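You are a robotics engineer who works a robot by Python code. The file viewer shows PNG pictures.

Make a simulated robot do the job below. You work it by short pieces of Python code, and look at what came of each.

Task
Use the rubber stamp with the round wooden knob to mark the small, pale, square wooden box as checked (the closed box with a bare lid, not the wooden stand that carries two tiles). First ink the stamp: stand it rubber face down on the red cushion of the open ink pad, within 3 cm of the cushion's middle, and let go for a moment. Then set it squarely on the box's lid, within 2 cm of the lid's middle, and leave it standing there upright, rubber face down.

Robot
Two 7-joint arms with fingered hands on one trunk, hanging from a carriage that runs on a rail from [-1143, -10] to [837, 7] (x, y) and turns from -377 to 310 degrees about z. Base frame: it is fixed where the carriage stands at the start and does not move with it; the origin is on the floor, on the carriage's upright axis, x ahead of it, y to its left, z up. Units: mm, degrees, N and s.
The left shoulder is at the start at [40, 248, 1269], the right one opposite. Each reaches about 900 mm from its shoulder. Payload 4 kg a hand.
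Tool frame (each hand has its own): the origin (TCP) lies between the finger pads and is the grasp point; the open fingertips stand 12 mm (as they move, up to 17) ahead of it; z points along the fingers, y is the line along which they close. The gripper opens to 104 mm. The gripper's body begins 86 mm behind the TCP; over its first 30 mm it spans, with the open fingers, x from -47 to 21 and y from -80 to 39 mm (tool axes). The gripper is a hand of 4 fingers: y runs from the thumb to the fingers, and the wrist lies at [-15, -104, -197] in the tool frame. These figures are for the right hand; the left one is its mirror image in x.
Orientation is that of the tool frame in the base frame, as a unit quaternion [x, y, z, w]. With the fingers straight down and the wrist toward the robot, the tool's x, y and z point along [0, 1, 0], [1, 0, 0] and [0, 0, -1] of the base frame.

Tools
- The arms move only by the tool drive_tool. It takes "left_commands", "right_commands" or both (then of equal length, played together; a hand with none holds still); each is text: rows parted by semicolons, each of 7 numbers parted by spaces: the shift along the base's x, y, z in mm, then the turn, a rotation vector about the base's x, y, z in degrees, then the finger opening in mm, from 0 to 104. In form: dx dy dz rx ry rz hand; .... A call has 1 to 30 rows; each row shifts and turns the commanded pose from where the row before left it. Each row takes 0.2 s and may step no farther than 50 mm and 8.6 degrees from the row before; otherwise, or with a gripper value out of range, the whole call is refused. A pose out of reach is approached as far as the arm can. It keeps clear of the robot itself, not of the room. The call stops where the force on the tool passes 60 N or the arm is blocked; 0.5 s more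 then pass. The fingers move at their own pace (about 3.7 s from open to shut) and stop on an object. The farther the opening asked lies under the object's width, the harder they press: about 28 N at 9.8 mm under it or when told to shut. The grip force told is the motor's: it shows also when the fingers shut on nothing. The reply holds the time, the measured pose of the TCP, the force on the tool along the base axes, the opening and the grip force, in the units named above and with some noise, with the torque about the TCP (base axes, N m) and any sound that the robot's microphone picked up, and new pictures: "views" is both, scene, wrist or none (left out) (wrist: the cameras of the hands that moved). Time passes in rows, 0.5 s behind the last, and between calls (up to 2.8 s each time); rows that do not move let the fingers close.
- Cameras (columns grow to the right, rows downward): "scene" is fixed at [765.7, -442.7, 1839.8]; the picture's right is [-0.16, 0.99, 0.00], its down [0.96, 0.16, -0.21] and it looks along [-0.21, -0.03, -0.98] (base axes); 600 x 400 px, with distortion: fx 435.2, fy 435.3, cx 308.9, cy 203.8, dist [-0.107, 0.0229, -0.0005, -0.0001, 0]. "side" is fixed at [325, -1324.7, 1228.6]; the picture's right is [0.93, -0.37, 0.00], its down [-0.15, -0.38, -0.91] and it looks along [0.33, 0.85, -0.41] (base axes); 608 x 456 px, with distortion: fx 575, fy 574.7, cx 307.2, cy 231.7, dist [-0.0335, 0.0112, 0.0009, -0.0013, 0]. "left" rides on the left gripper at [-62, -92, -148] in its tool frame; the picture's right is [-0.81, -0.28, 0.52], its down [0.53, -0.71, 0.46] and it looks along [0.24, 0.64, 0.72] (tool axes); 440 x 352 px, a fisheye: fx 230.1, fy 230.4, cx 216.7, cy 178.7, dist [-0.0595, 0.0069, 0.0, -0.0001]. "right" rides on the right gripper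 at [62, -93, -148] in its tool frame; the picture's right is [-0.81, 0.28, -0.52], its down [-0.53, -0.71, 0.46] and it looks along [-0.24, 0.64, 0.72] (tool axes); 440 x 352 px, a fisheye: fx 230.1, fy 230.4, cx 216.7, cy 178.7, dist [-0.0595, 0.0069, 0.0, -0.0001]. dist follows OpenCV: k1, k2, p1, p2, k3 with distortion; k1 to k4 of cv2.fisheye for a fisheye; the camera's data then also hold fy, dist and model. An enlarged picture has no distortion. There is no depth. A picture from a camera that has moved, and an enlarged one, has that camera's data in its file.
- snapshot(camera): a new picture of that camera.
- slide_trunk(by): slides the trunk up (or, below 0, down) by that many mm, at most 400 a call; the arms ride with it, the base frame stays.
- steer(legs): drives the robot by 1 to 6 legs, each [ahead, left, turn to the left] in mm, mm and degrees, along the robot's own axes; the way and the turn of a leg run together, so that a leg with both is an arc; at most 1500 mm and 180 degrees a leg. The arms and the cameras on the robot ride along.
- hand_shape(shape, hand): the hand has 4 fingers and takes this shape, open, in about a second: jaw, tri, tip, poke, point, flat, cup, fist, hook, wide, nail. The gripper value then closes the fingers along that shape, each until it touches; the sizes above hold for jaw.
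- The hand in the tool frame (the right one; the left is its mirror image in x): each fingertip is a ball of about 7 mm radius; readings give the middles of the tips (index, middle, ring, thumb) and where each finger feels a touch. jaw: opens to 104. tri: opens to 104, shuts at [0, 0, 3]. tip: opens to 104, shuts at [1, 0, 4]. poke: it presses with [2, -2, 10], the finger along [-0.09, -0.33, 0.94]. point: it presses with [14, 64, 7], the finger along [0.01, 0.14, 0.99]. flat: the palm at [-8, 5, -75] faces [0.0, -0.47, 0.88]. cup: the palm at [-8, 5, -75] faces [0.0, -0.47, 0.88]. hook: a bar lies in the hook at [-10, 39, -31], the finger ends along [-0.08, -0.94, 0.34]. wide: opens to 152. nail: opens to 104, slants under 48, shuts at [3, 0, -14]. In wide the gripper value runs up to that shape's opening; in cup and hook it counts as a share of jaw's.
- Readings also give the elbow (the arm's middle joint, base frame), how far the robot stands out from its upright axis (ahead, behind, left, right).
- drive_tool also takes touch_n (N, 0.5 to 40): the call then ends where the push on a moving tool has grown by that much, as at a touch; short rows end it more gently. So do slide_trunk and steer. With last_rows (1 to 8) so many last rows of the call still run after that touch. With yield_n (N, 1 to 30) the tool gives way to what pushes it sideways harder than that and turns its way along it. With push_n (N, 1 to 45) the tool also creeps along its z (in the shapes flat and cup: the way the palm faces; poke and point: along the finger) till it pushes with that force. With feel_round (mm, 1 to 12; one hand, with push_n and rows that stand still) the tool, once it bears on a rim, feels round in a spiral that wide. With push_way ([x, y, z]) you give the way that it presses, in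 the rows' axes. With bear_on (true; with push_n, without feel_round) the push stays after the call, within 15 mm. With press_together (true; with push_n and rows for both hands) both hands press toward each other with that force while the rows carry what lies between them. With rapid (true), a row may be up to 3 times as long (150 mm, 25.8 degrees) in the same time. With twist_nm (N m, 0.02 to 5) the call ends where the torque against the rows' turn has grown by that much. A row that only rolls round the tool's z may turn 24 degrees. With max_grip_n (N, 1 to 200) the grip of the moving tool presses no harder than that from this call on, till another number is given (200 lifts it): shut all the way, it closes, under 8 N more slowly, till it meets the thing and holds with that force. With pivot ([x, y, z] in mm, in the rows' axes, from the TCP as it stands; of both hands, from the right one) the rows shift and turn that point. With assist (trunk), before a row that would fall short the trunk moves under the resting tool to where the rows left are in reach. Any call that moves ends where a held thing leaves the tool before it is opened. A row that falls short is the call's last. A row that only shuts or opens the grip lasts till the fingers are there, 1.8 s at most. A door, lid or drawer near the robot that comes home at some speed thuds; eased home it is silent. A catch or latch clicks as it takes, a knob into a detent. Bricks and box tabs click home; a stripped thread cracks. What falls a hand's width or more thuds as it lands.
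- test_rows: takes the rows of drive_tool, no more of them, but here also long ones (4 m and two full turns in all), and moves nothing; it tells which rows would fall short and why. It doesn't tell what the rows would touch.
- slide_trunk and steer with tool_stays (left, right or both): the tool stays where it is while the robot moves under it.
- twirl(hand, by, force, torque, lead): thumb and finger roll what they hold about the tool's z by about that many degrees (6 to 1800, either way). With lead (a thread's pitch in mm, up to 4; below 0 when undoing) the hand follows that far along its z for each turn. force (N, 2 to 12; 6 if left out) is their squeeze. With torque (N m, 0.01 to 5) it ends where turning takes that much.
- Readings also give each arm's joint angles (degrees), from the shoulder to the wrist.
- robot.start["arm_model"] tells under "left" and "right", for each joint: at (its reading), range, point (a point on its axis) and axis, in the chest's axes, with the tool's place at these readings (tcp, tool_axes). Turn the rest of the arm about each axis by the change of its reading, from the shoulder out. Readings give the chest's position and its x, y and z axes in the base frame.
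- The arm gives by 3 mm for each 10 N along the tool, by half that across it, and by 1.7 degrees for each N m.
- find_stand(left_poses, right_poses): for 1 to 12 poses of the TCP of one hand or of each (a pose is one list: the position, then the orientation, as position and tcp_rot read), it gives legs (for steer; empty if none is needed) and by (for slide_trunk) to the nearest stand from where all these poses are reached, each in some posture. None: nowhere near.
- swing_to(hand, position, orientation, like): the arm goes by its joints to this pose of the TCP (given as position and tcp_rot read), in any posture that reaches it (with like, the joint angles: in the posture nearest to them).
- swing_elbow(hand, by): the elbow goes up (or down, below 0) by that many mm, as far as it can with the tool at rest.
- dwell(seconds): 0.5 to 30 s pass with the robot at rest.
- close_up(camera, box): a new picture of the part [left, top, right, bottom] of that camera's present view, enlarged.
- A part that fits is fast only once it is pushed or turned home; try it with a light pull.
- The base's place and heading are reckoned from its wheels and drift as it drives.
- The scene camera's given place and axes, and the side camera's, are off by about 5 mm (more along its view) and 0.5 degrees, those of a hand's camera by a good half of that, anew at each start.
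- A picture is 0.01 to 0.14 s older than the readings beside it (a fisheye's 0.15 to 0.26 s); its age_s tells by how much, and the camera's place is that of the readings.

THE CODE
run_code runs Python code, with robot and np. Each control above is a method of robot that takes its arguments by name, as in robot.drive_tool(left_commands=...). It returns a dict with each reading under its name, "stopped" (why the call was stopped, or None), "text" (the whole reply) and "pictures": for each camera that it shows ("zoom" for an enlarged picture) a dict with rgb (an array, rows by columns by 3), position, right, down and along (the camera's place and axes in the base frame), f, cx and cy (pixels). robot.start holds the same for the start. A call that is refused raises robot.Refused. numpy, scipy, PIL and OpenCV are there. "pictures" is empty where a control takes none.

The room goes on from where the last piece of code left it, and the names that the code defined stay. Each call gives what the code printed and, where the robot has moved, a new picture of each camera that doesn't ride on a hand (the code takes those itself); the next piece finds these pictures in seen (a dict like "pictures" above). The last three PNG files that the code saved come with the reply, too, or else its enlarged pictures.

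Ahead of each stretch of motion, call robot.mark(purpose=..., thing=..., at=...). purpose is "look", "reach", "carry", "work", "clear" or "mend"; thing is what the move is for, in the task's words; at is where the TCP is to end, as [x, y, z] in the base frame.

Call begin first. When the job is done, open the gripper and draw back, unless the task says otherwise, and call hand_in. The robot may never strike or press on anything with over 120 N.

Request:
begin()

```text
The code runs in /workdir/runs/start0.
time_s: 0.0
left_position: [315.4, -48.6, 977.9]
left_tcp_rot: [0.708, 0.707, 0.0, 0.0]
left_ft_force: [-0.5, 0.2, 0.3]
left_torque: [0.02, 0.03, 0.0]
left_grip_width: 103.5
left_grasp_force: 0.1
left_shape: jaw
left_fingertips: [[-6.1, 57.9, 3.0], [11.3, 59.5, 4.2], [27.8, 60.0, -0.5], [-0.5, -59.5, 2.2]]
left_joint angles: [-1.7, -7.1, -57.3, 130.0, -37.3, -107.5, 36.0]
left_elbow: [46.5, 180.9, 950.9]
right_position: [305.7, -443.1, 965.2]
right_tcp_rot: [0.707, 0.707, 0.0, 0.0]
right_ft_force: [-0.4, 0.9, 0.7]
right_torque: [-0.05, -0.02, 0.01]
right_grip_width: 103.8
right_grasp_force: 0.0
right_shape: jaw
right_fingertips: [[6.7, 58.8, 3.3], [-10.9, 58.8, 3.9], [-27.4, 59.3, 0.0], [0.3, -59.5, 1.3]]
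right_joint angles: [-57.2, 38.9, 50.4, 140.9, 56.7, -62.1, 7.0]
right_elbow: [-150.4, -469.7, 1124.0]
trunk travel left (down, up): [-391.0, 372.0]
robot x, y, heading: [-0.6, 1.0, 0.3]
stands out: [391.0, 217.0, 311.0, 549.0]
chest position: [0.2, -0.5, 1269.1]
chest axes: [[1.0, 0.0, 0.0], [0.0, 1.0, 0.0], [0.0, 0.0, 1.0]]
at 0 s; pictures: scene, side
```

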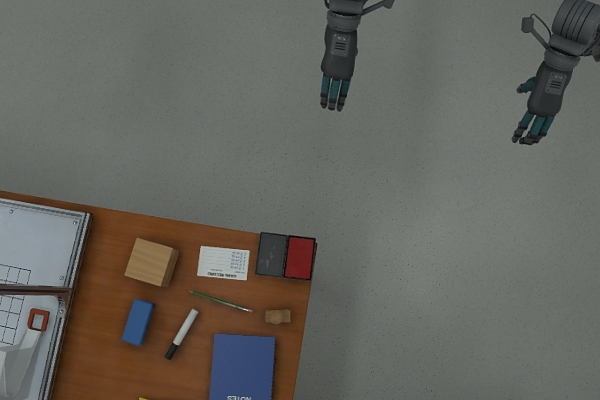

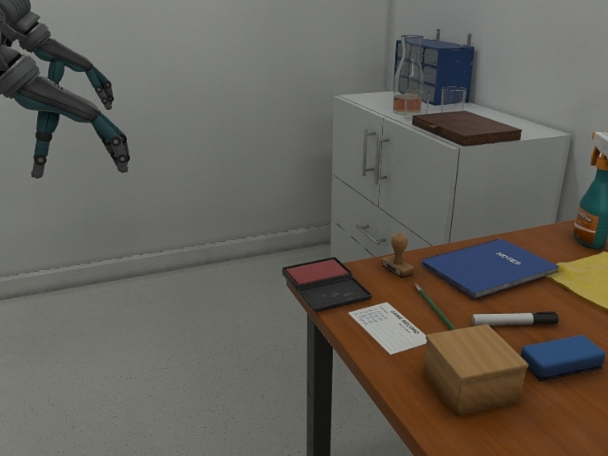

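```python
import numpy as np, json
from PIL import Image
print({k:v for k,v in robot.start.items() if k not in('pictures','text')})
for c,p in robot.start['pictures'].items(): print(c,{k:v for k,v in p.items() if k!='rgb'})
Z={}
Z['s1']=robot.close_up(camera='scene',box=[240,220,340,340])['pictures']['zoom']
Z['d1']=robot.close_up(camera='side',box=[270,220,430,320])['pictures']['zoom']
Z['s2']=robot.close_up(camera='scene',box=[105,220,205,305])['pictures']['zoom']
for k,p in Z.items():
    print(k,p['rgb'].shape,{k:v for k,v in p.items() if k!='rgb'})
    Image.fromarray(p['rgb']).save(k+'.png')
```

```text
{'stopped': None, 'time_s': 0.0, 'left_position': [315.4, -48.6, 977.9], 'left_tcp_rot': [0.708, 0.707, 0.0, 0.0], 'left_ft_force': [-0.5, 0.2, 0.3], 'left_torque': [0.02, 0.03, 0.0], 'left_grip_width': 103.5, 'left_grasp_force': 0.1, 'left_shape': 'jaw', 'left_fingertips': [[-6.1, 57.9, 3.0], [11.3, 59.5, 4.2], [27.8, 60.0, -0.5], [-0.5, -59.5, 2.2]], 'left_joint angles': [-1.7, -7.1, -57.3, 130.0, -37.3, -107.5, 36.0], 'left_elbow': [46.5, 180.9, 950.9], 'right_position': [305.7, -443.1, 965.2], 'right_tcp_rot': [0.707, 0.707, 0.0, 0.0], 'right_ft_force': [-0.4, 0.9, 0.7], 'right_torque': [-0.05, -0.02, 0.01], 'right_grip_width': 103.8, 'right_grasp_force': 0.0, 'right_shape': 'jaw', 'right_fingertips': [[6.7, 58.8, 3.3], [-10.9, 58.8, 3.9], [-27.4, 59.3, 0.0], [0.3, -59.5, 1.3]], 'right_joint angles': [-57.2, 38.9, 50.4, 140.9, 56.7, -62.1, 7.0], 'right_elbow': [-150.4, -469.7, 1124.0], 'trunk travel left (down, up)': [-391.0, 372.0], 'robot x, y, heading': [-0.6, 1.0, 0.3], 'stands out': [391.0, 217.0, 311.0, 549.0], 'chest position': [0.2, -0.5, 1269.1], 'chest axes': [[1.0, 0.0, 0.0], [0.0, 1.0, 0.0], [0.0, 0.0, 1.0]], 'arm_model': {'left': {'at': [-1.7, -7.08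, -57.33, 129.98, -37.35, -107.54, 36.01], 'range': [[-66.0, 170.0], [-23.0, 147.0], [-147.0, 147.0], [2.0, 144.0], [-164.0, 164.0], [-115.0, 115.0], [-172.0, 172.0]], 'point': [[40.0, 176.5, 0.0], [40.0, 248.3, 0.0], [37.1, 236.3, -96.5], [47.1, 182.6, -319.1], [106.1, 100.1, -261.5], [210.0, -34.0, -93.1], [243.1, -34.0, -137.0]], 'axis': [[0.0, -1.0, 0.0], [0.9996, 0.0, -0.0297], [0.0294, 0.1232, 0.9919], [-0.8394, -0.5357, 0.0914], [-0.4347, 0.5609, -0.7046], [-0.4695, -0.8088, -0.3542], [-0.6018, -0.0005, 0.7986]], 'slides': [False, False, False, False, False, False, False], 'tcp': [314.4, -48.9, -290.4], 'tool_axes': [[-0.0001, 1.0, 0.0005], [1.0, 0.0001, 0.0], [0.0, 0.0005, -1.0]]}, 'right': {'at': [-57.23, 38.86, 50.38, 140.92, 56.69, -62.1, 7.03], 'range': [[-66.0, 170.0], [-23.0, 147.0], [-147.0, 147.0], [2.0, 144.0], [-164.0, 164.0], [-115.0, 115.0], [-172.0, 172.0]], 'point': [[40.0, -176.5, 0.0], [40.0, -248.3, 0.0], [-23.7, -309.3, -41.0], [-149.3, -470.3, -145.2], [-33.6, -484.5, -142.6], [201.1, -458.5, -105.8], [234.2, -458.5, -149.7]], 'axis': [[0.0, -1.0, 0.0], [-0.5413, 0.0, 0.8408], [-0.6547, -0.6274, -0.4215], [-0.0805, -0.4966, 0.8642], [0.982, 0.109, 0.1541], [0.0985, -0.9924, 0.0744], [0.6019, -0.0001, -0.7986]], 'slides': [False, False, False, False, False, False, False], 'tcp': [305.6, -443.5, -303.0], 'tool_axes': [[-0.0007, 1.0, -0.0007], [1.0, 0.0007, 0.0001], [0.0001, -0.0007, -1.0]]}}}
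scene {'position': array([ 765.7, -442.7, 1839.8]), 'right': array([-0.1626,  0.9867,  0.    ]), 'down': array([ 0.9648,  0.159 , -0.2095]), 'along': array([-0.2067, -0.034 , -0.9778]), 'f': 435.2, 'cx': 308.9, 'cy': 203.8, 'fy': 435.3, 'dist': array([-1.07e-01,  2.29e-02, -5.00e-04, -1.00e-04,  0.00e+00]), 'model': 'radial', 'age_s': 0.045}
right {'position': array([ 212.4, -381.1, 1114.6]), 'right': array([ 0.2767, -0.8097,  0.5174]), 'down': array([-0.7125, -0.5341, -0.455 ]), 'along': array([ 0.6449, -0.2428, -0.7248]), 'f': 230.1, 'cx': 216.7, 'cy': 178.7, 'fy': 230.4, 'dist': array([-0.0595,  0.0069,  0.    , -0.0001]), 'model': 'fisheye', 'age_s': 0.228}
left {'position': array([ 220.5, -110.4, 1127.2]), 'right': array([-0.2754, -0.8113, -0.5158]), 'down': array([-0.714 ,  0.5318, -0.4553]), 'along': array([ 0.6437,  0.2429, -0.7257]), 'f': 230.1, 'cx': 216.7, 'cy': 178.7, 'fy': 230.4, 'dist': array([-0.0595,  0.0069,  0.    , -0.0001]), 'model': 'fisheye', 'age_s': 0.17}
side {'position': array([  325. , -1324.7,  1228.6]), 'right': array([ 0.9307, -0.3657,  0.    ]), 'down': array([-0.1499, -0.3815, -0.9121]), 'along': array([ 0.3335,  0.8489, -0.4099]), 'f': 575.0, 'cx': 307.2, 'cy': 231.7, 'fy': 574.7, 'dist': array([-0.0335,  0.0112,  0.0009, -0.0013,  0.    ]), 'model': 'radial', 'age_s': 0.041}
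s1 (396, 600, 3) {'position': array([ 765.7, -442.7, 1839.8]), 'right': array([-0.1626,  0.9867,  0.    ]), 'down': array([ 0.9648,  0.159 , -0.2095]), 'along': array([-0.2067, -0.034 , -0.9778]), 'f': 1414.2, 'cx': 362.2, 'cy': -52.8, 'age_s': 0.045}
d1 (454, 608, 3) {'position': array([  325. , -1324.7,  1228.6]), 'right': array([ 0.9307, -0.3657,  0.    ]), 'down': array([-0.1499, -0.3815, -0.9121]), 'along': array([ 0.3335,  0.8489, -0.4099]), 'f': 2180.5, 'cx': 140.9, 'cy': 81.5, 'age_s': 0.041}
s2 (396, 600, 3) {'position': array([ 765.7, -442.7, 1839.8]), 'right': array([-0.1626,  0.9867,  0.    ]), 'down': array([ 0.9648,  0.159 , -0.2095]), 'along': array([-0.2067, -0.034 , -0.9778]), 'f': 1957.3, 'cx': 1007.4, 'cy': -73.5, 'age_s': 0.045}
at 0 s; pictures: s1.png, d1.png, s2.png
```

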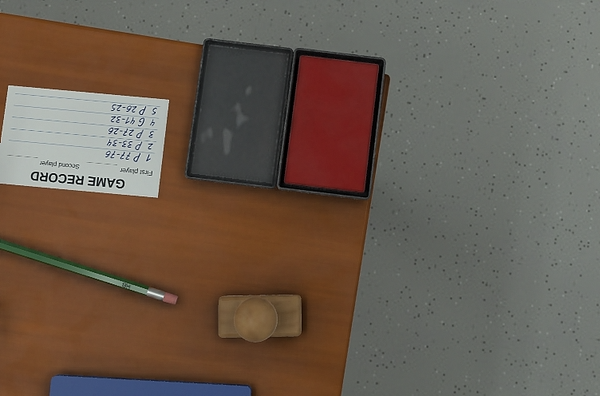

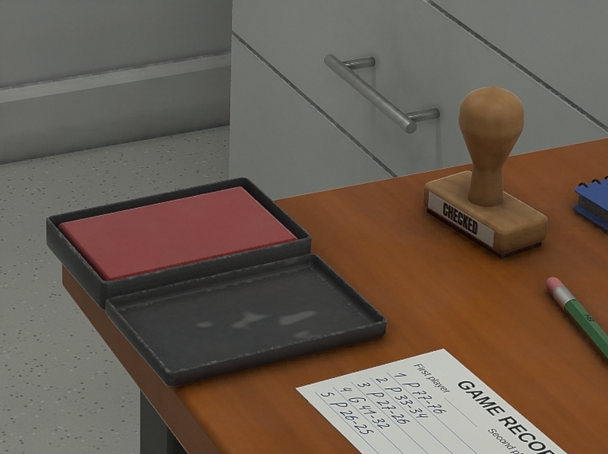

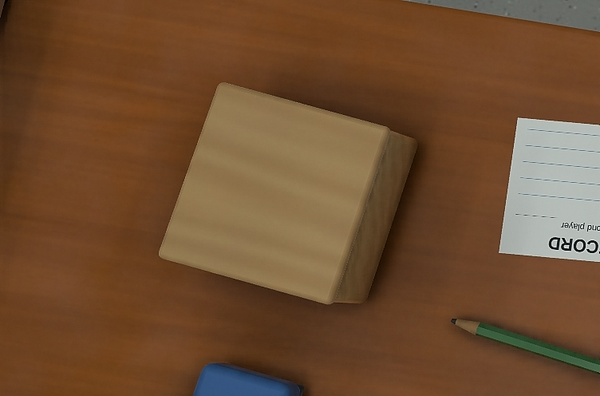

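```python
Z['d2']=robot.close_up(camera='side',box=[410,315,545,425])['pictures']['zoom']
Z['d3']=robot.close_up(camera='side',box=[350,220,450,295])['pictures']['zoom']
Z['s3']=robot.close_up(camera='scene',box=[230,283,330,349])['pictures']['zoom']
for k in ['d2','d3','s3']:
    p=Z[k]
    print(k,p['rgb'].shape,{k:v for k,v in p.items() if k in('f','cx','cy')})
    Image.fromarray(p['rgb']).resize((p['rgb'].shape[1]*2,p['rgb'].shape[0]*2),Image.BICUBIC).save(k+'.png')
```

```text
d2 (454, 608, 3) {'f': 2342.1, 'cx': -395.2, 'cy': -340.0}
d3 (454, 608, 3) {'f': 3474.2, 'cx': -258.3, 'cy': 70.9}
s3 (396, 600, 3) {'f': 2535.2, 'cx': 471.0, 'cy': -463.3}
at 0 s; pictures: d2.png, d3.png, s3.png
```

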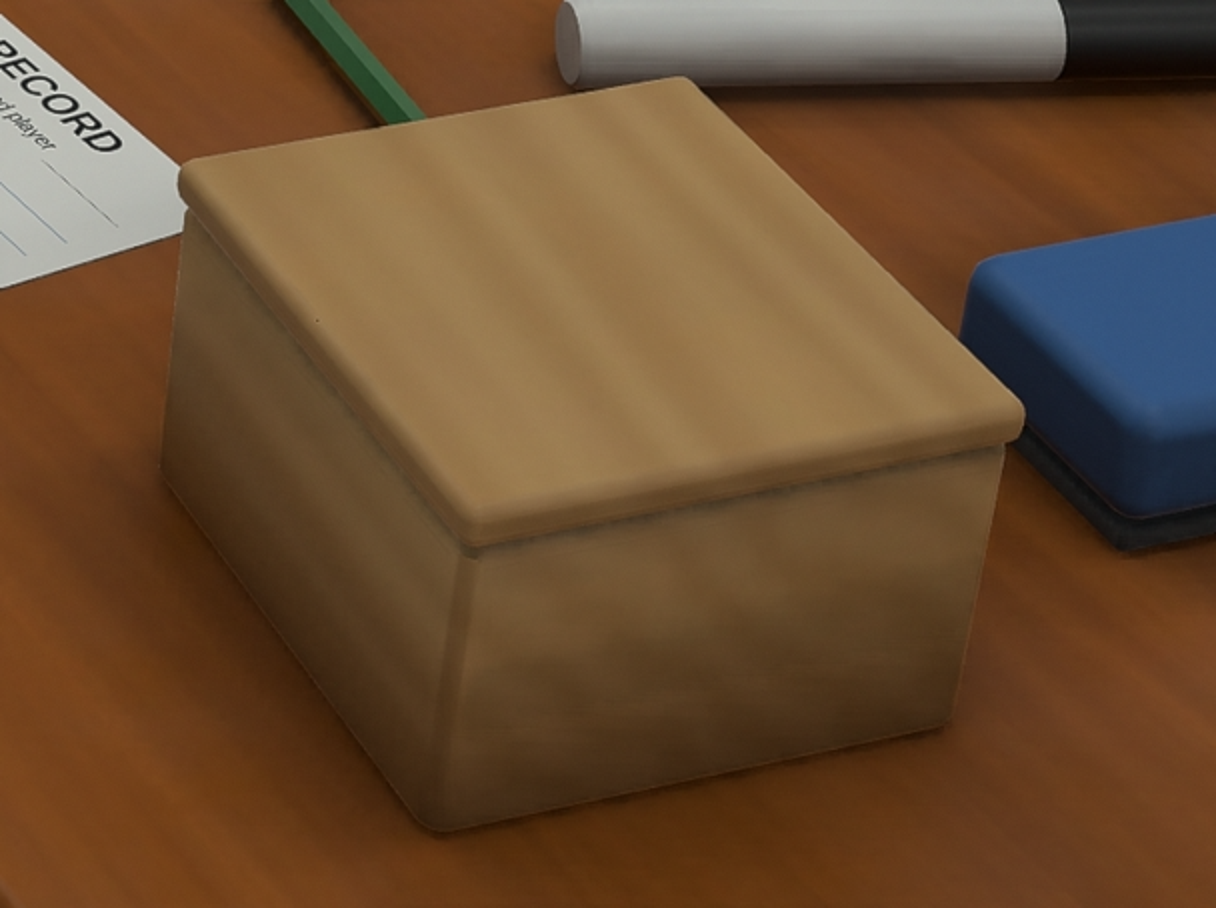

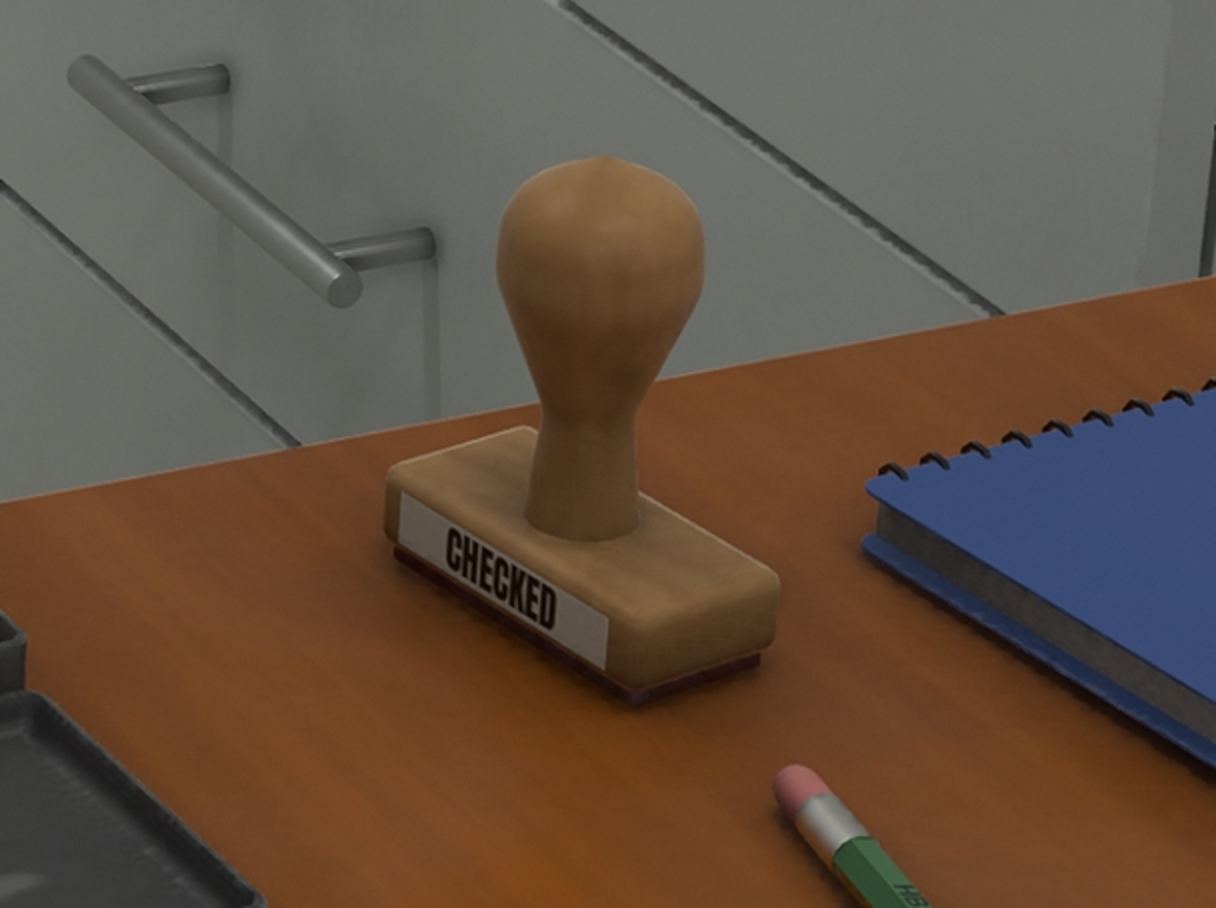

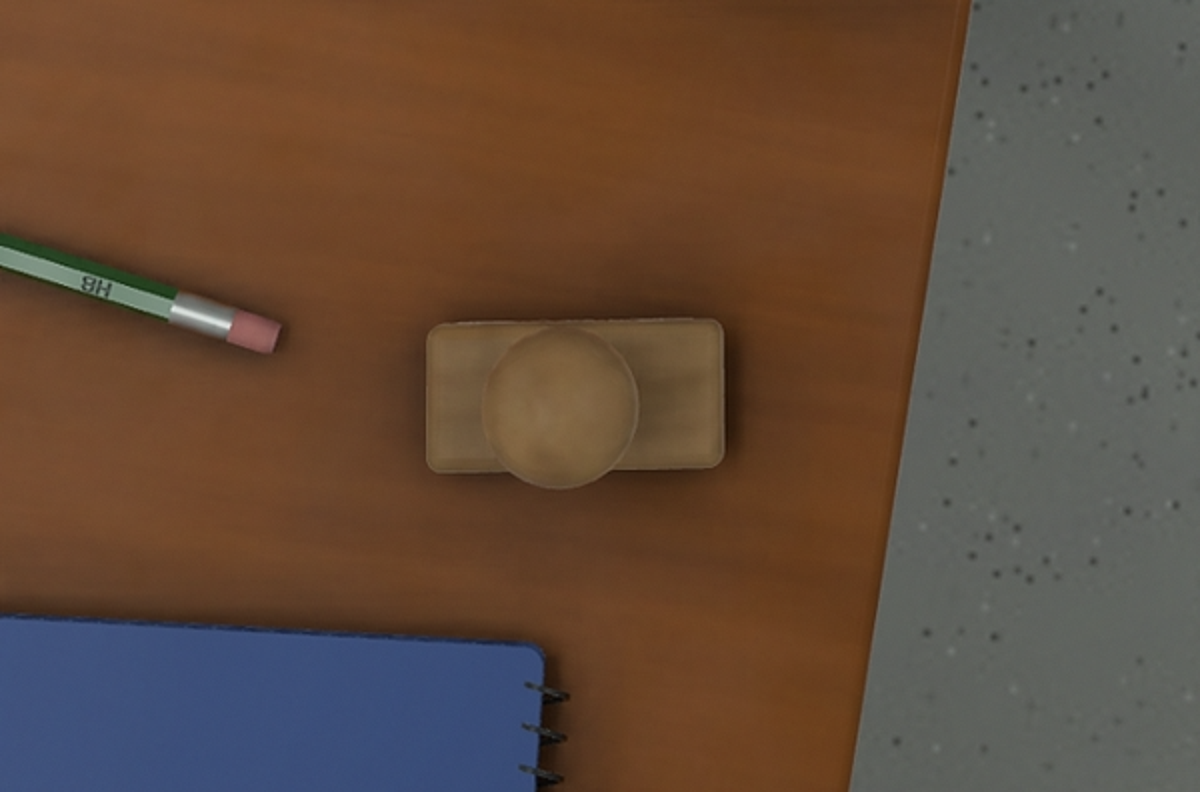

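```python
def ray(p,u,v):
    d=p['along']+p['right']*(u-p['cx'])/p['f']+p['down']*(v-p['cy'])/p.get('fy',p['f'])
    return np.array(p['position'],float),d/np.linalg.norm(d)
def tri(*rs):
    A=np.zeros((3,3));b=np.zeros(3)
    for o,d in rs:
        M=np.eye(3)-np.outer(d,d);A+=M;b+=M@o
    X=np.linalg.solve(A,b)
    return X.round(1),[round(float(np.linalg.norm(np.cross(X-o,d))),1) for o,d in rs]
def onz(r,z):
    o,d=r;return (o+d*(z-o[2])/d[2]).round(1)
def proj(p,X):
    d=np.array(X)-p['position'];w=d@p['along']
    return np.array([p['cx']+p['f']*(d@p['right'])/w,p['cy']+p.get('fy',p['f'])*(d@p['down'])/w])
R_=lambda k,u,v,s=1: ray(Z[k],(u+.5)/s-.5,(v+.5)/s-.5)
print('knob centre',tri(R_('s3',560,407,2),R_('d3',601,255,2)))
print('knob top',tri(R_('s3',557,410,2),R_('d3',605,158,2)))
print('base corners top')
for a,b in [((428,324),(628,615)),((428,472),(778,572)),((724,320),(388,468)),((724,466),(527,427))]:
    print(tri(R_('s3',*a,2),R_('d3',*b,2)))
print('pencil eraser',tri(R_('s3',277,337,2),R_('d3',792,780,2)))
print('paper',tri(R_('s1',169,99),R_('d1',296,387)),tri(R_('s1',159,198),R_('d1',443,349)))
print('cushion')
for a,b in [((299,56),(107,280)),((379,64),(59,224)),((365,192),(241,186)),((288,184),(297,238))]:
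    print(tri(R_('s1',*a),R_('d1',*b)))
print('box')
for a,b in [((220,81),(470,522)),((390,127),(180,163)),((331,304),(685,75)),((158,256),(1026,405))]:
    print(tri(R_('s2',*a),R_('d2',*b,2)))
print('box bottom',tri(R_('s2',418,139),R_('d2',160,470,2)))
```

```text
knob centre (array([ 825.4, -510.2,  787.2]), [0.8, 0.8])
knob top (array([ 825.1, -509.7,  802.9]), [0.8, 0.8])
base corners top
(array([ 815.1, -543. ,  744.6]), [1.5, 1.5])
(array([ 844.5, -537.4,  743.4]), [1.8, 1.8])
(array([ 805.8, -482.7,  742.2]), [0.2, 0.2])
(array([ 834.3, -477.2,  741.5]), [0.7, 0.7])
pencil eraser (array([ 824. , -575.4,  732. ]), [1.0, 1.0])
paper (array([ 676. , -611.1,  730. ]), [0.1, 0.1]) (array([ 751.7, -604. ,  728. ]), [0.7, 0.7])
cushion
(array([ 627. , -515.3,  741.8]), [0.4, 0.4])
(array([ 624.3, -453.2,  740.5]), [1.1, 1.1])
(array([ 722.5, -447.7,  739.8]), [0.2, 0.2])
(array([ 725.7, -506.8,  739.7]), [0.3, 0.3])
box
(array([ 696. , -882.7,  792.1]), [1.3, 1.3])
(array([ 706. , -787.7,  791.1]), [0.4, 0.4])
(array([ 800.8, -796.4,  790.6]), [1.9, 1.9])
(array([ 790.8, -891. ,  792.6]), [2.6, 2.6])
box bottom (array([ 706.6, -790.2,  731.1]), [0.5, 0.5])
at 0 s; pictures: none, as the robot has not moved
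```

```python
from scipy.spatial.transform import Rotation as Rot
from scipy.optimize import least_squares
R0=np.array([[0,1,0],[1,0,0],[0,0,-1.]]).T
def Ryaw(a): return Rot.from_euler('z',a,degrees=True).as_matrix()@R0
def pose(p,a): return [float(x) for x in p]+[float(x) for x in Rot.from_matrix(Ryaw(a)).as_quat()]
for y0,y1,y2 in [(10,-85,-94.5),(30,-65,-74.5),(45,-50,-59.5),(-80,5,-4.5),(-60,25,15.5)]:
    ps=[pose([825,-510,790],y0),pose([825,-510,870],y0),pose([675,-481,803],y1),pose([675,-481,880],y1),pose([748,-839,855],y2),pose([748,-839,950],y2)]
    r=robot.find_stand(right_poses=ps)
    print(y0,r if r is None else r.get('text',r))
am=robot.start['arm_model']['right']
def fk(q):
    T=np.eye(4);pts=[]
    for i in range(7):
        ax=np.array(am['axis'][i]);p=np.array(am['point'][i])
        pts.append(T[:3,:3]@p+T[:3,3])
        Ri=Rot.from_rotvec(ax/np.linalg.norm(ax)*np.radians(q[i]-am['at'][i])).as_matrix()
        Ti=np.eye(4);Ti[:3,:3]=Ri;Ti[:3,3]=p-Ri@p
        T=T@Ti
    return T[:3,:3]@np.array(am['tcp'])+T[:3,3],T[:3,:3]@np.array(am['tool_axes']).T,pts
rg=np.array(am['range'])
def ik(p,R,q0):
    def f(q):
        P,Q,_=fk(q)
        return np.r_[P-p,Rot.from_matrix(Q@R.T).as_rotvec()*300,(q-q0)*0.02]
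    s=least_squares(f,np.clip(q0,rg[:,0]+.1,rg[:,1]-.1),bounds=(rg[:,0],rg[:,1]))
    return s.x,np.linalg.norm(s.fun[:6])
for cx in (350,420,500):
  for y0,y1,y2 in [(10,-85,-94.5),(30,-65,-74.5),(-80,5,-4.5)]:
    q=np.array(am['at']);print('cx',cx,y0)
    ch=np.array([cx,0,1269.]);pp=np.array([305.7+cx,-443,965]);aa=0
    for p,a in [([825,-510,790],y0),([675,-481,803],y1),([748,-839,855],y2)]:
        for t in np.linspace(0,1,6)[1:]:
            q,e=ik(pp+(np.array(p)-pp)*t-ch,Ryaw(aa+(a-aa)*t),q)
        pp=np.array(p);aa=a
        print('   ',q.round(0),round(e,1),(fk(q)[2][3]+ch).round(0))
```

```text
10 legs: [[453.2, 3.9, 0.0]]
by: 0.0
30 legs: [[453.2, 3.9, 0.0]]
by: 0.0
45 legs: [[453.2, 3.9, 0.0]]
by: 0.0
-80 legs: [[516.7, 4.4, 0.0]]
by: -100.0
-60 legs: None
by: None
cx 350 10
    [-11.  52.   2.  88.  63. -44. -18.] 0.0 [ 383. -504. 1067.]
    [-19.   4.  19. 119. -24. -88.  67.] 0.0 [ 314. -283.  954.]
    [ 22.  41.  30.  51.  -9. -69.  54.] 0.0 [ 502. -475. 1063.]
cx 350 30
    [ -4.  52.   1.  80.  80. -53. -50.] 0.0 [ 406. -502. 1066.]
    [-23.   1.  24. 122. -16. -75.  46.] 0.0 [ 290. -267.  959.]
    [ 15.  41.  36.  56.   3. -62.  31.] 0.0 [ 475. -476. 1051.]
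cx 350 -80
    [  4.  23.   4.  91. -13. -88.  76.] 0.0 [ 441. -379.  975.]
    [-61.  58.  27. 115.  51. -28.   8.] 0.0 [ 262. -530. 1166.]
    [ 38.  62.  -2.  11.  84. -59. -73.] 4.4 [ 510. -533. 1165.]
cx 420 10
    [-31.  53.  14.  99.  65. -40. -17.] 0.0 [ 389. -510. 1089.]
    [-28.  -6.  26. 128. -25. -81.  60.] 0.0 [ 333. -229.  970.]
    [  8.  38.  43.  66.  -6. -73.  48.] 0.0 [ 515. -464. 1031.]
cx 420 30
    [-25.  53.  13.  92.  84. -49. -50.] 0.0 [ 409. -513. 1086.]
    [-31.  -9.  31. 130. -13. -68.  37.] 0.0 [ 315. -211.  979.]
    [  2.  38.  47.  69.   8. -65.  27.] 0.0 [ 490. -464. 1027.]
cx 420 -80
    [ -9.  21.  11. 104. -13. -88.  74.] 0.0 [ 442. -369.  967.]
    [-66.  40.  33. 121.  59. -32. -12.] 0.0 [ 254. -471. 1149.]
    [ -5.  65.  20.  36.  97. -58. -65.] 0.0 [ 477. -546. 1138.]
cx 500 10
    [-48.  46.  27. 108.  67. -39. -23.] 0.0 [ 396. -490. 1104.]
    [-34. -22.  37. 135. -22. -68.  47.] 0.0 [ 389. -142. 1001.]
    [ -2.  32.  55.  77.  -4. -73.  41.] 0.0 [ 549. -441. 1007.]
cx 500 30
    [-44.  48.  27. 101.  86. -48. -54.] 0.0 [ 417. -497. 1099.]
    [-38. -23.  41. 135.  -4. -59.  24.] 0.0 [ 370. -141. 1012.]
    [ -9.  33.  58.  78.  13. -66.  21.] 0.0 [ 517. -447. 1011.]
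cx 500 -80
    [-23.  14.  19. 116. -14. -84.  70.] 0.0 [ 447. -339.  970.]
    [-66.  18.  40. 124.  70. -41. -40.] 0.0 [ 273. -366. 1124.]
    [-29.  59.  44.  47.  97. -61. -66.] 0.0 [ 488. -538. 1129.]
at 0 s; pictures: scene, side
```

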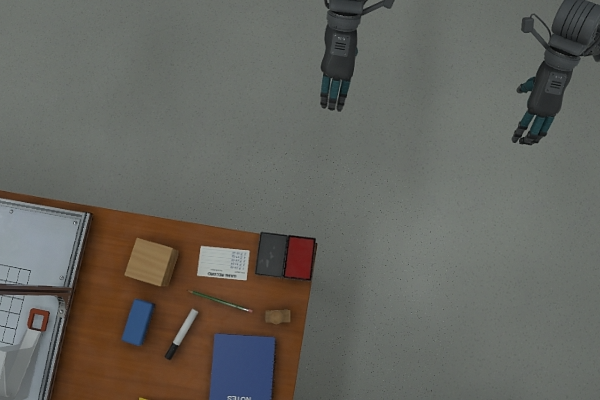

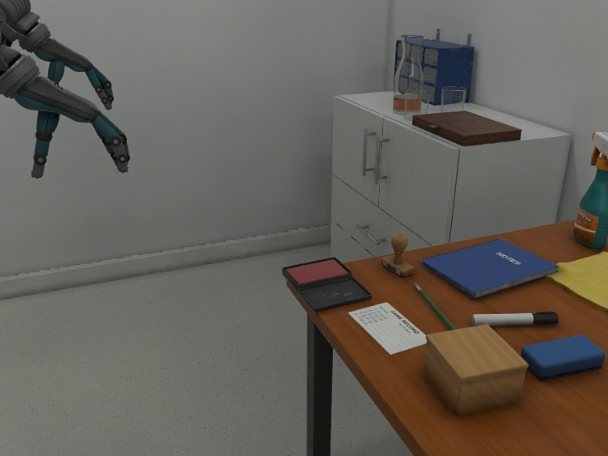

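```python
def show(r,h='right'):
    print('stopped',r.get('stopped'),'t',r.get('time_s'))
    for k in r:
        if k.startswith(h+'_') or k in('robot x, y, heading','chest position') or 'sound' in k or 'heard' in k: print('  ',k,r[k])
robot.mark(purpose='reach',thing='rubber stamp',at=[825,-508,792])
r=robot.steer(legs=[[420,3.6,0]]);print(r['text'])
r=robot.hand_shape(shape='tri',hand='right');show(r)
w=robot.snapshot(camera='right')['pictures']['right']
W0=w
Image.fromarray(w['rgb']).resize((880,704),Image.BICUBIC).save('w.png')
```

```text
time_s: 3.0
left_position: [732.2, -47.1, 977.2]
left_tcp_rot: [0.709, 0.705, -0.001, 0.0]
left_ft_force: [-0.7, 0.0, -0.7]
left_torque: [0.02, -0.01, 0.02]
left_grip_width: 103.5
left_grasp_force: 0.0
left_shape: jaw
left_fingertips: [[-6.1, 57.9, 3.0], [11.3, 59.5, 4.2], [27.8, 60.0, -0.5], [-0.5, -59.5, 2.2]]
left_joint angles: [-1.7, -7.1, -57.3, 130.0, -37.4, -107.5, 36.0]
left_elbow: [467.4, 184.6, 949.2]
right_position: [723.0, -441.9, 965.5]
right_tcp_rot: [0.709, 0.706, 0.0, 0.0]
right_ft_force: [0.8, -1.0, 1.0]
right_torque: [0.0, 0.0, 0.02]
right_grip_width: 103.8
right_grasp_force: 0.1
right_shape: jaw
right_fingertips: [[6.7, 58.8, 3.3], [-10.9, 58.8, 3.9], [-27.4, 59.3, 0.0], [0.3, -59.5, 1.3]]
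right_joint angles: [-57.2, 38.9, 50.4, 140.9, 56.7, -62.1, 7.0]
right_elbow: [266.2, -466.5, 1123.5]
trunk travel left (down, up): [-391.0, 372.0]
robot x, y, heading: [417.5, 4.5, -0.3]
stands out: [390.0, 217.0, 311.0, 549.0]
chest position: [418.7, 4.2, 1268.3]
chest axes: [[1.0, -0.0047, -0.0002], [0.0047, 1.0, 0.0001], [0.0002, -0.0001, 1.0]]
stopped None t 3.9
   right_position [723.5, -442.1, 965.7]
   right_tcp_rot [0.709, 0.706, 0.0, 0.0]
   right_ft_force [0.4, -0.6, 0.5]
   right_torque [-0.03, -0.01, 0.04]
   right_grip_width 102.6
   right_grasp_force 0.0
   right_shape tri
   right_fingertips [[8.8, 57.9, 3.3], [-8.5, 59.0, 4.8], [-24.6, -6.7, -50.7], [0.6, -60.3, 2.0]]
   right_joint angles [-57.2, 38.9, 50.4, 140.9, 56.7, -62.1, 7.0]
   right_elbow [266.2, -466.5, 1123.5]
   robot x, y, heading [417.7, 4.5, -0.3]
   chest position [419.1, 4.0, 1268.3]
at 4 s; pictures: scene, side, w.png
```

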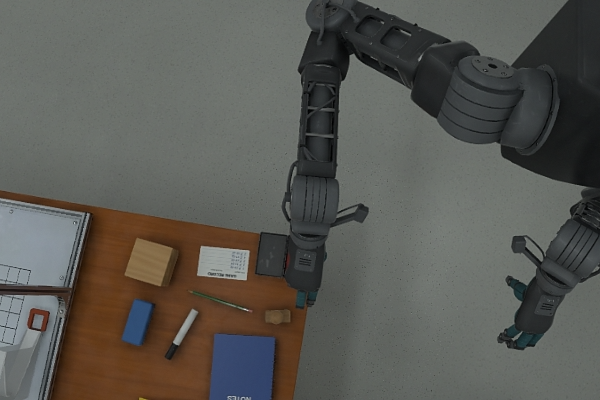

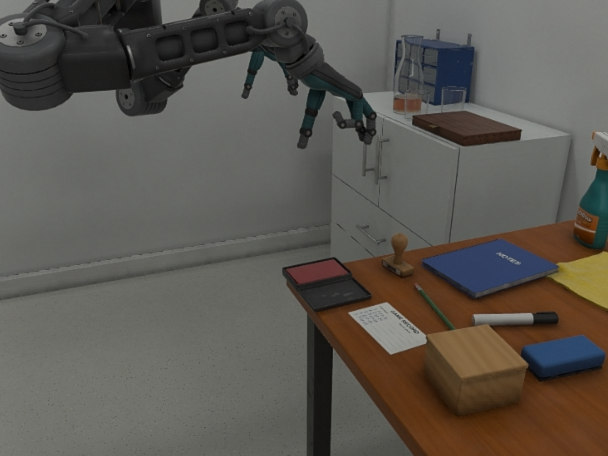

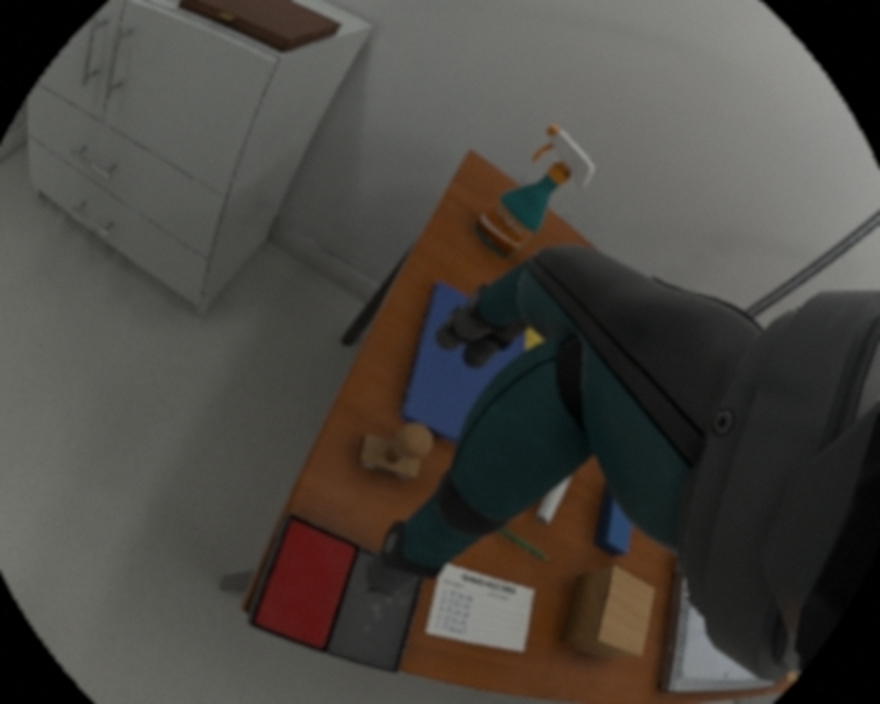

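```python
from PIL import ImageDraw
def overlay(p,pts,name,s=2):
    im=Image.fromarray(p['rgb']).resize((p['rgb'].shape[1]*s,p['rgb'].shape[0]*s),Image.BICUBIC)
    im=Image.fromarray((255*(np.array(im)/255.)**0.7).astype('uint8'))
    d=ImageDraw.Draw(im)
    for X in pts:
        u,v=(proj(p,X)+.5)*s-.5
        d.line([u-6,v,u+6,v],fill=(0,255,0));d.line([u,v-6,u,v+6],fill=(0,255,0))
    im.save(name)
def tips(r):
    R=Rot.from_quat(r['right_tcp_rot']).as_matrix()
    return [np.array(r['right_position'])+R@np.array(t) for t in r['right_fingertips']]
knob=np.array([825.4,-510.2,787.2])
cush=[[627,-515.3,741],[624.3,-453.2,740.5],[722.5,-447.7,740],[725.7,-506.8,740]]
sb=[[815.1,-543,744],[844.5,-537.4,743.4],[805.8,-482.7,743],[834.3,-477.2,743]]
Z['w1']=robot.close_up(camera='right',box=[110,195,260,340])['pictures']['zoom']
print({k:v for k,v in Z['w1'].items() if k!='rgb'})
overlay(Z['w1'],[knob]+cush+sb+tips(r),'a.png')
Z['d4']=robot.close_up(camera='side',box=[280,80,400,170])['pictures']['zoom']
overlay(Z['d4'],tips(r),'b.png')
```

```text
{'position': array([ 629.7, -378.8, 1114.8]), 'right': array([ 0.2719, -0.8112,  0.5176]), 'down': array([-0.7142, -0.5307, -0.4565]), 'along': array([ 0.645 , -0.2456, -0.7236]), 'f': 473.5, 'cx': 319.7, 'cy': -34.1, 'age_s': 0.225}
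at 4 s; pictures: a.png, b.png
```

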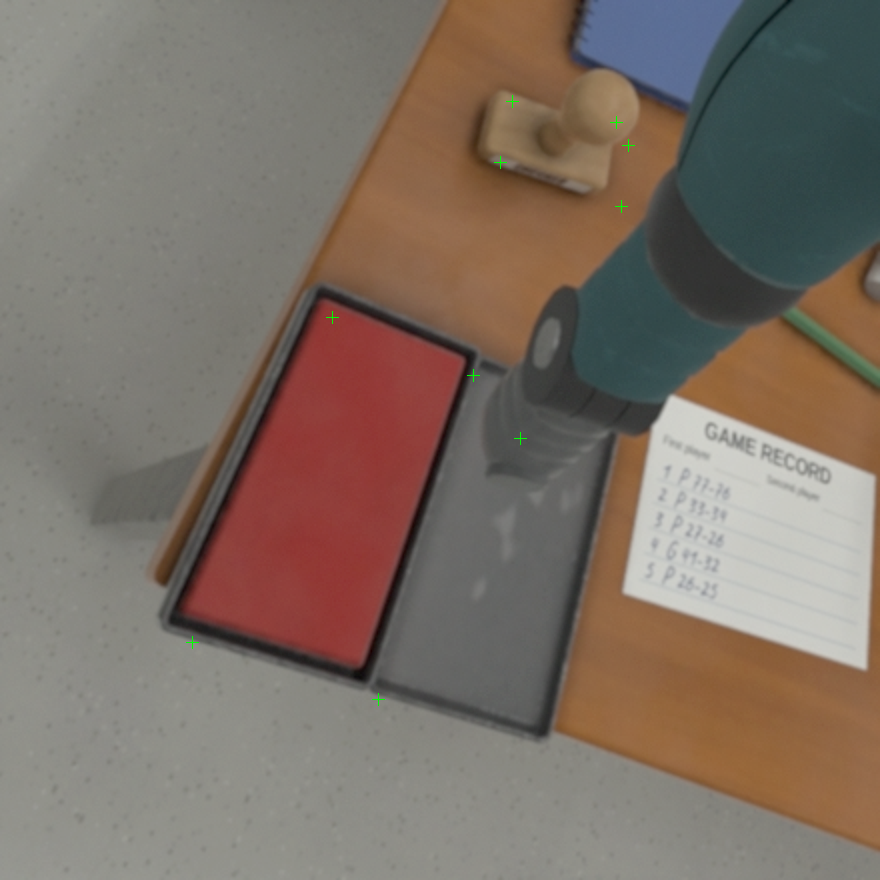

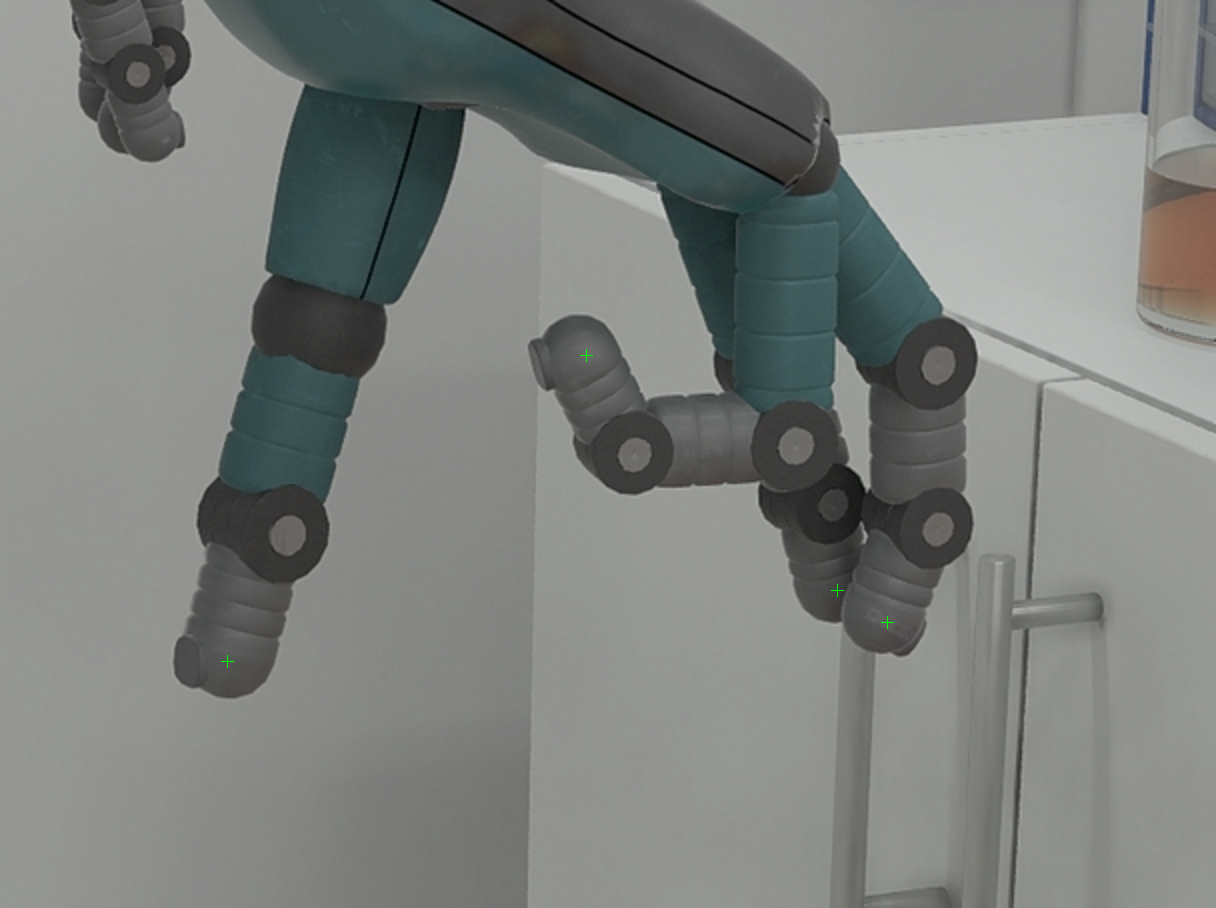

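```python
print('knob',tri(R_('w1',601,106,2),R_('d3',601,255,2)))
for a,b in [((360,669),(107,280)),((178,611),(59,224)),((323,298),(241,186)),((467,358),(297,238))]:
    print(tri(R_('w1',*a,2),R_('d1',*b)))
print('paper',tri(R_('w1',623,594,2),R_('d1',296,387)),tri(R_('w1',668,394,2),R_('d1',443,349)))
def tipsL(r):
    R=Rot.from_quat(r['left_tcp_rot']).as_matrix()
    return [np.array(r['left_position'])+R@np.array(t) for t in r['left_fingertips']]
Z['s4']=robot.close_up(camera='scene',box=[470,265,590,360])['pictures']['zoom']
overlay(Z['s4'],tipsL(r),'a.png')
Z['s5']=robot.close_up(camera='scene',box=[255,260,355,330])['pictures']['zoom']
overlay(Z['s5'],tips(r),'b.png')
```

```text
knob (array([ 830. , -502.3,  783.4]), [0.7, 0.7])
(array([ 631.1, -506.8,  736.8]), [1.4, 1.4])
(array([ 629. , -445.5,  735.7]), [0.9, 0.9])
(array([ 726.6, -441.6,  736.5]), [1.1, 1.1])
(array([ 729.3, -502.2,  737.3]), [1.6, 1.6])
paper (array([ 681.4, -602.2,  723.8]), [0.8, 0.8]) (array([ 755.5, -599.1,  725.2]), [1.7, 1.7])
at 4 s; pictures: a.png, b.png
```

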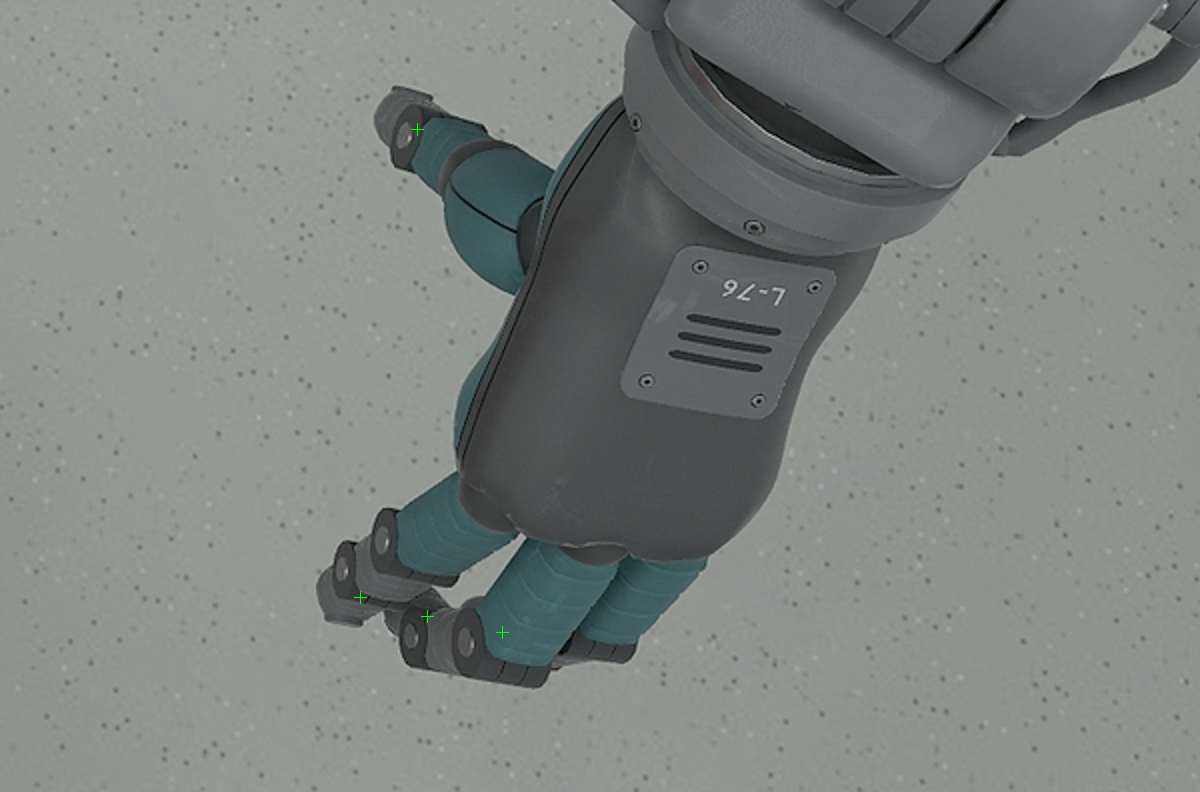

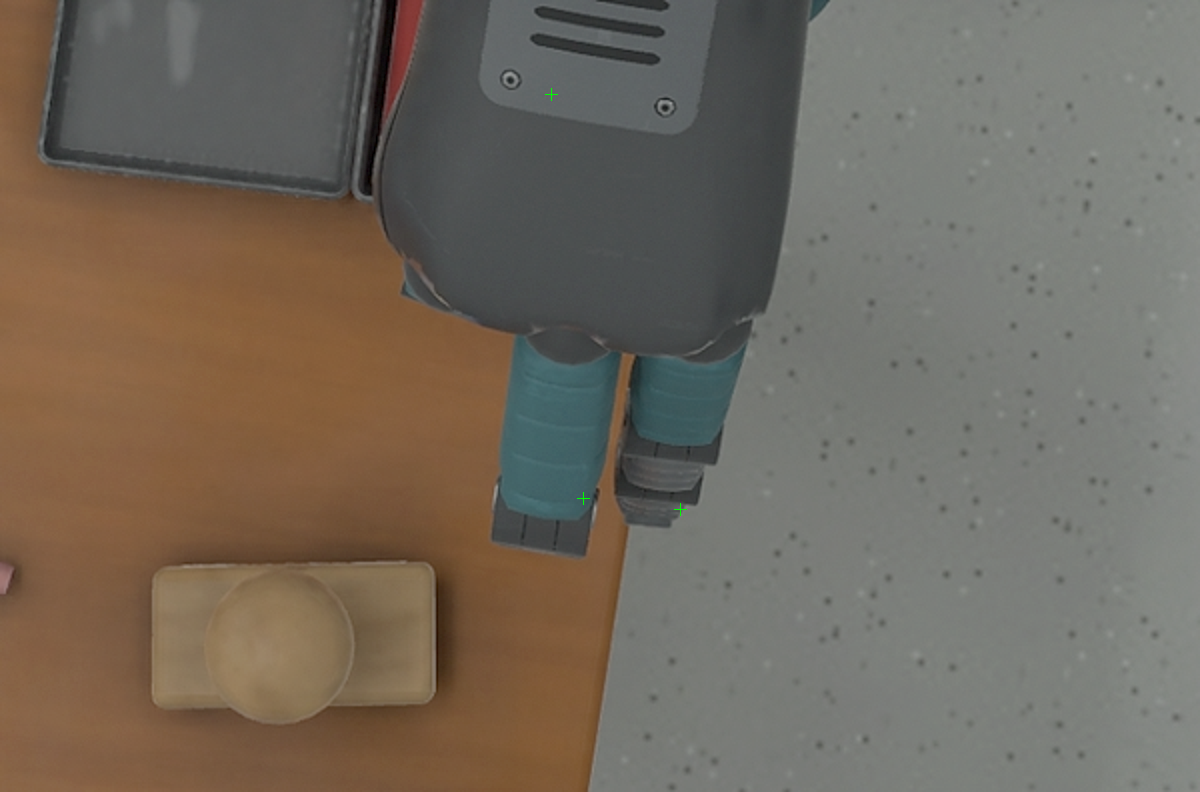

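```python
def rows_for(r,way,yaw,n,g,rot_span=(0,1),Rt=None):
    # smooth Bezier path from the present pose through the control points
    P=np.array([r['right_position']]+[list(w) for w in way],float)
    Rc=Rot.from_quat(r['right_tcp_rot'])
    rv=np.degrees((Rot.from_matrix(Ryaw(yaw) if Rt is None else Rt)*Rc.inv()).as_rotvec()) if (yaw is not None or Rt is not None) else np.zeros(3)
    def bez(t):
        Q=P.copy()
        while len(Q)>1: Q=Q[:-1]*(1-t)+Q[1:]*t
        return Q[0]
    C=np.array([bez(t) for t in np.linspace(0,1,400)])
    L=np.r_[0,np.cumsum(np.linalg.norm(np.diff(C,axis=0),axis=1))];L/=L[-1]
    v=np.sin(np.pi*(np.arange(n)+.5)/n)**0.7;s=np.r_[0,np.cumsum(v)]/v.sum()
    X=np.array([np.interp(s,L,C[:,i]) for i in range(3)]).T
    tt=np.clip(((np.arange(n)+.5)/n-rot_span[0])/(rot_span[1]-rot_span[0]),0,1)
    wv=np.clip(np.sin(np.pi*tt),0,None)**0.5;wv[wv<1e-4]=0;wv/=wv.sum()
    gs=g if hasattr(g,'__len__') else [g]*n
    rows=[list(X[i+1]-X[i])+list(rv*wv[i])+[gs[i]] for i in range(n)]
    return rows,X
def txt(rows): return '; '.join(' '.join('%.2f'%x for x in row) for row in rows)
knob=np.array([828.5,-503.5,784.3])
robot.mark(purpose='reach',thing='rubber stamp',at=[828.5,-503.5,788])
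rows,X=rows_for(r,[[828.5,-503.5,900],[828.5,-503.5,825]],9.5,9,62)
print(robot.test_rows(right_commands=txt(rows))['text'])
r=robot.drive_tool(right_commands=txt(rows));show(r)
Z['w2']=robot.close_up(camera='right',box=[150,140,290,280])['pictures']['zoom']
Z['d5']=robot.close_up(camera='side',box=[340,190,460,280])['pictures']['zoom']
overlay(Z['w2'],[knob]+tips(r),'a.png');overlay(Z['d5'],[knob]+tips(r),'b.png')
```

```text
every row is in reach
right fingertips at the last pose, as now bent (base frame): [[883.0, -485.0, 822.0], [887.0, -502.0, 821.0], [824.0, -529.0, 876.0], [768.0, -513.0, 823.0]]
stopped None t 6.2
   right_position [827.7, -503.4, 823.2]
   right_tcp_rot [0.647, 0.763, 0.0, 0.0]
   right_ft_force [-0.2, 0.9, -0.7]
   right_torque [0.03, 0.01, 0.03]
   right_grip_width 61.9
   right_grasp_force 0.1
   right_shape tri
   right_fingertips [[9.0, 37.9, 4.9], [-8.3, 39.3, 3.9], [-25.0, -6.4, -55.1], [0.8, -39.3, 3.2]]
   right_joint angles [-29.2, 48.8, 19.6, 103.4, 61.6, -48.3, -16.1]
   right_elbow [380.8, -495.7, 1073.9]
   robot x, y, heading [417.7, 4.5, -0.3]
   chest position [419.1, 4.1, 1268.7]
at 6 s; pictures: scene, side, a.png, b.png
```

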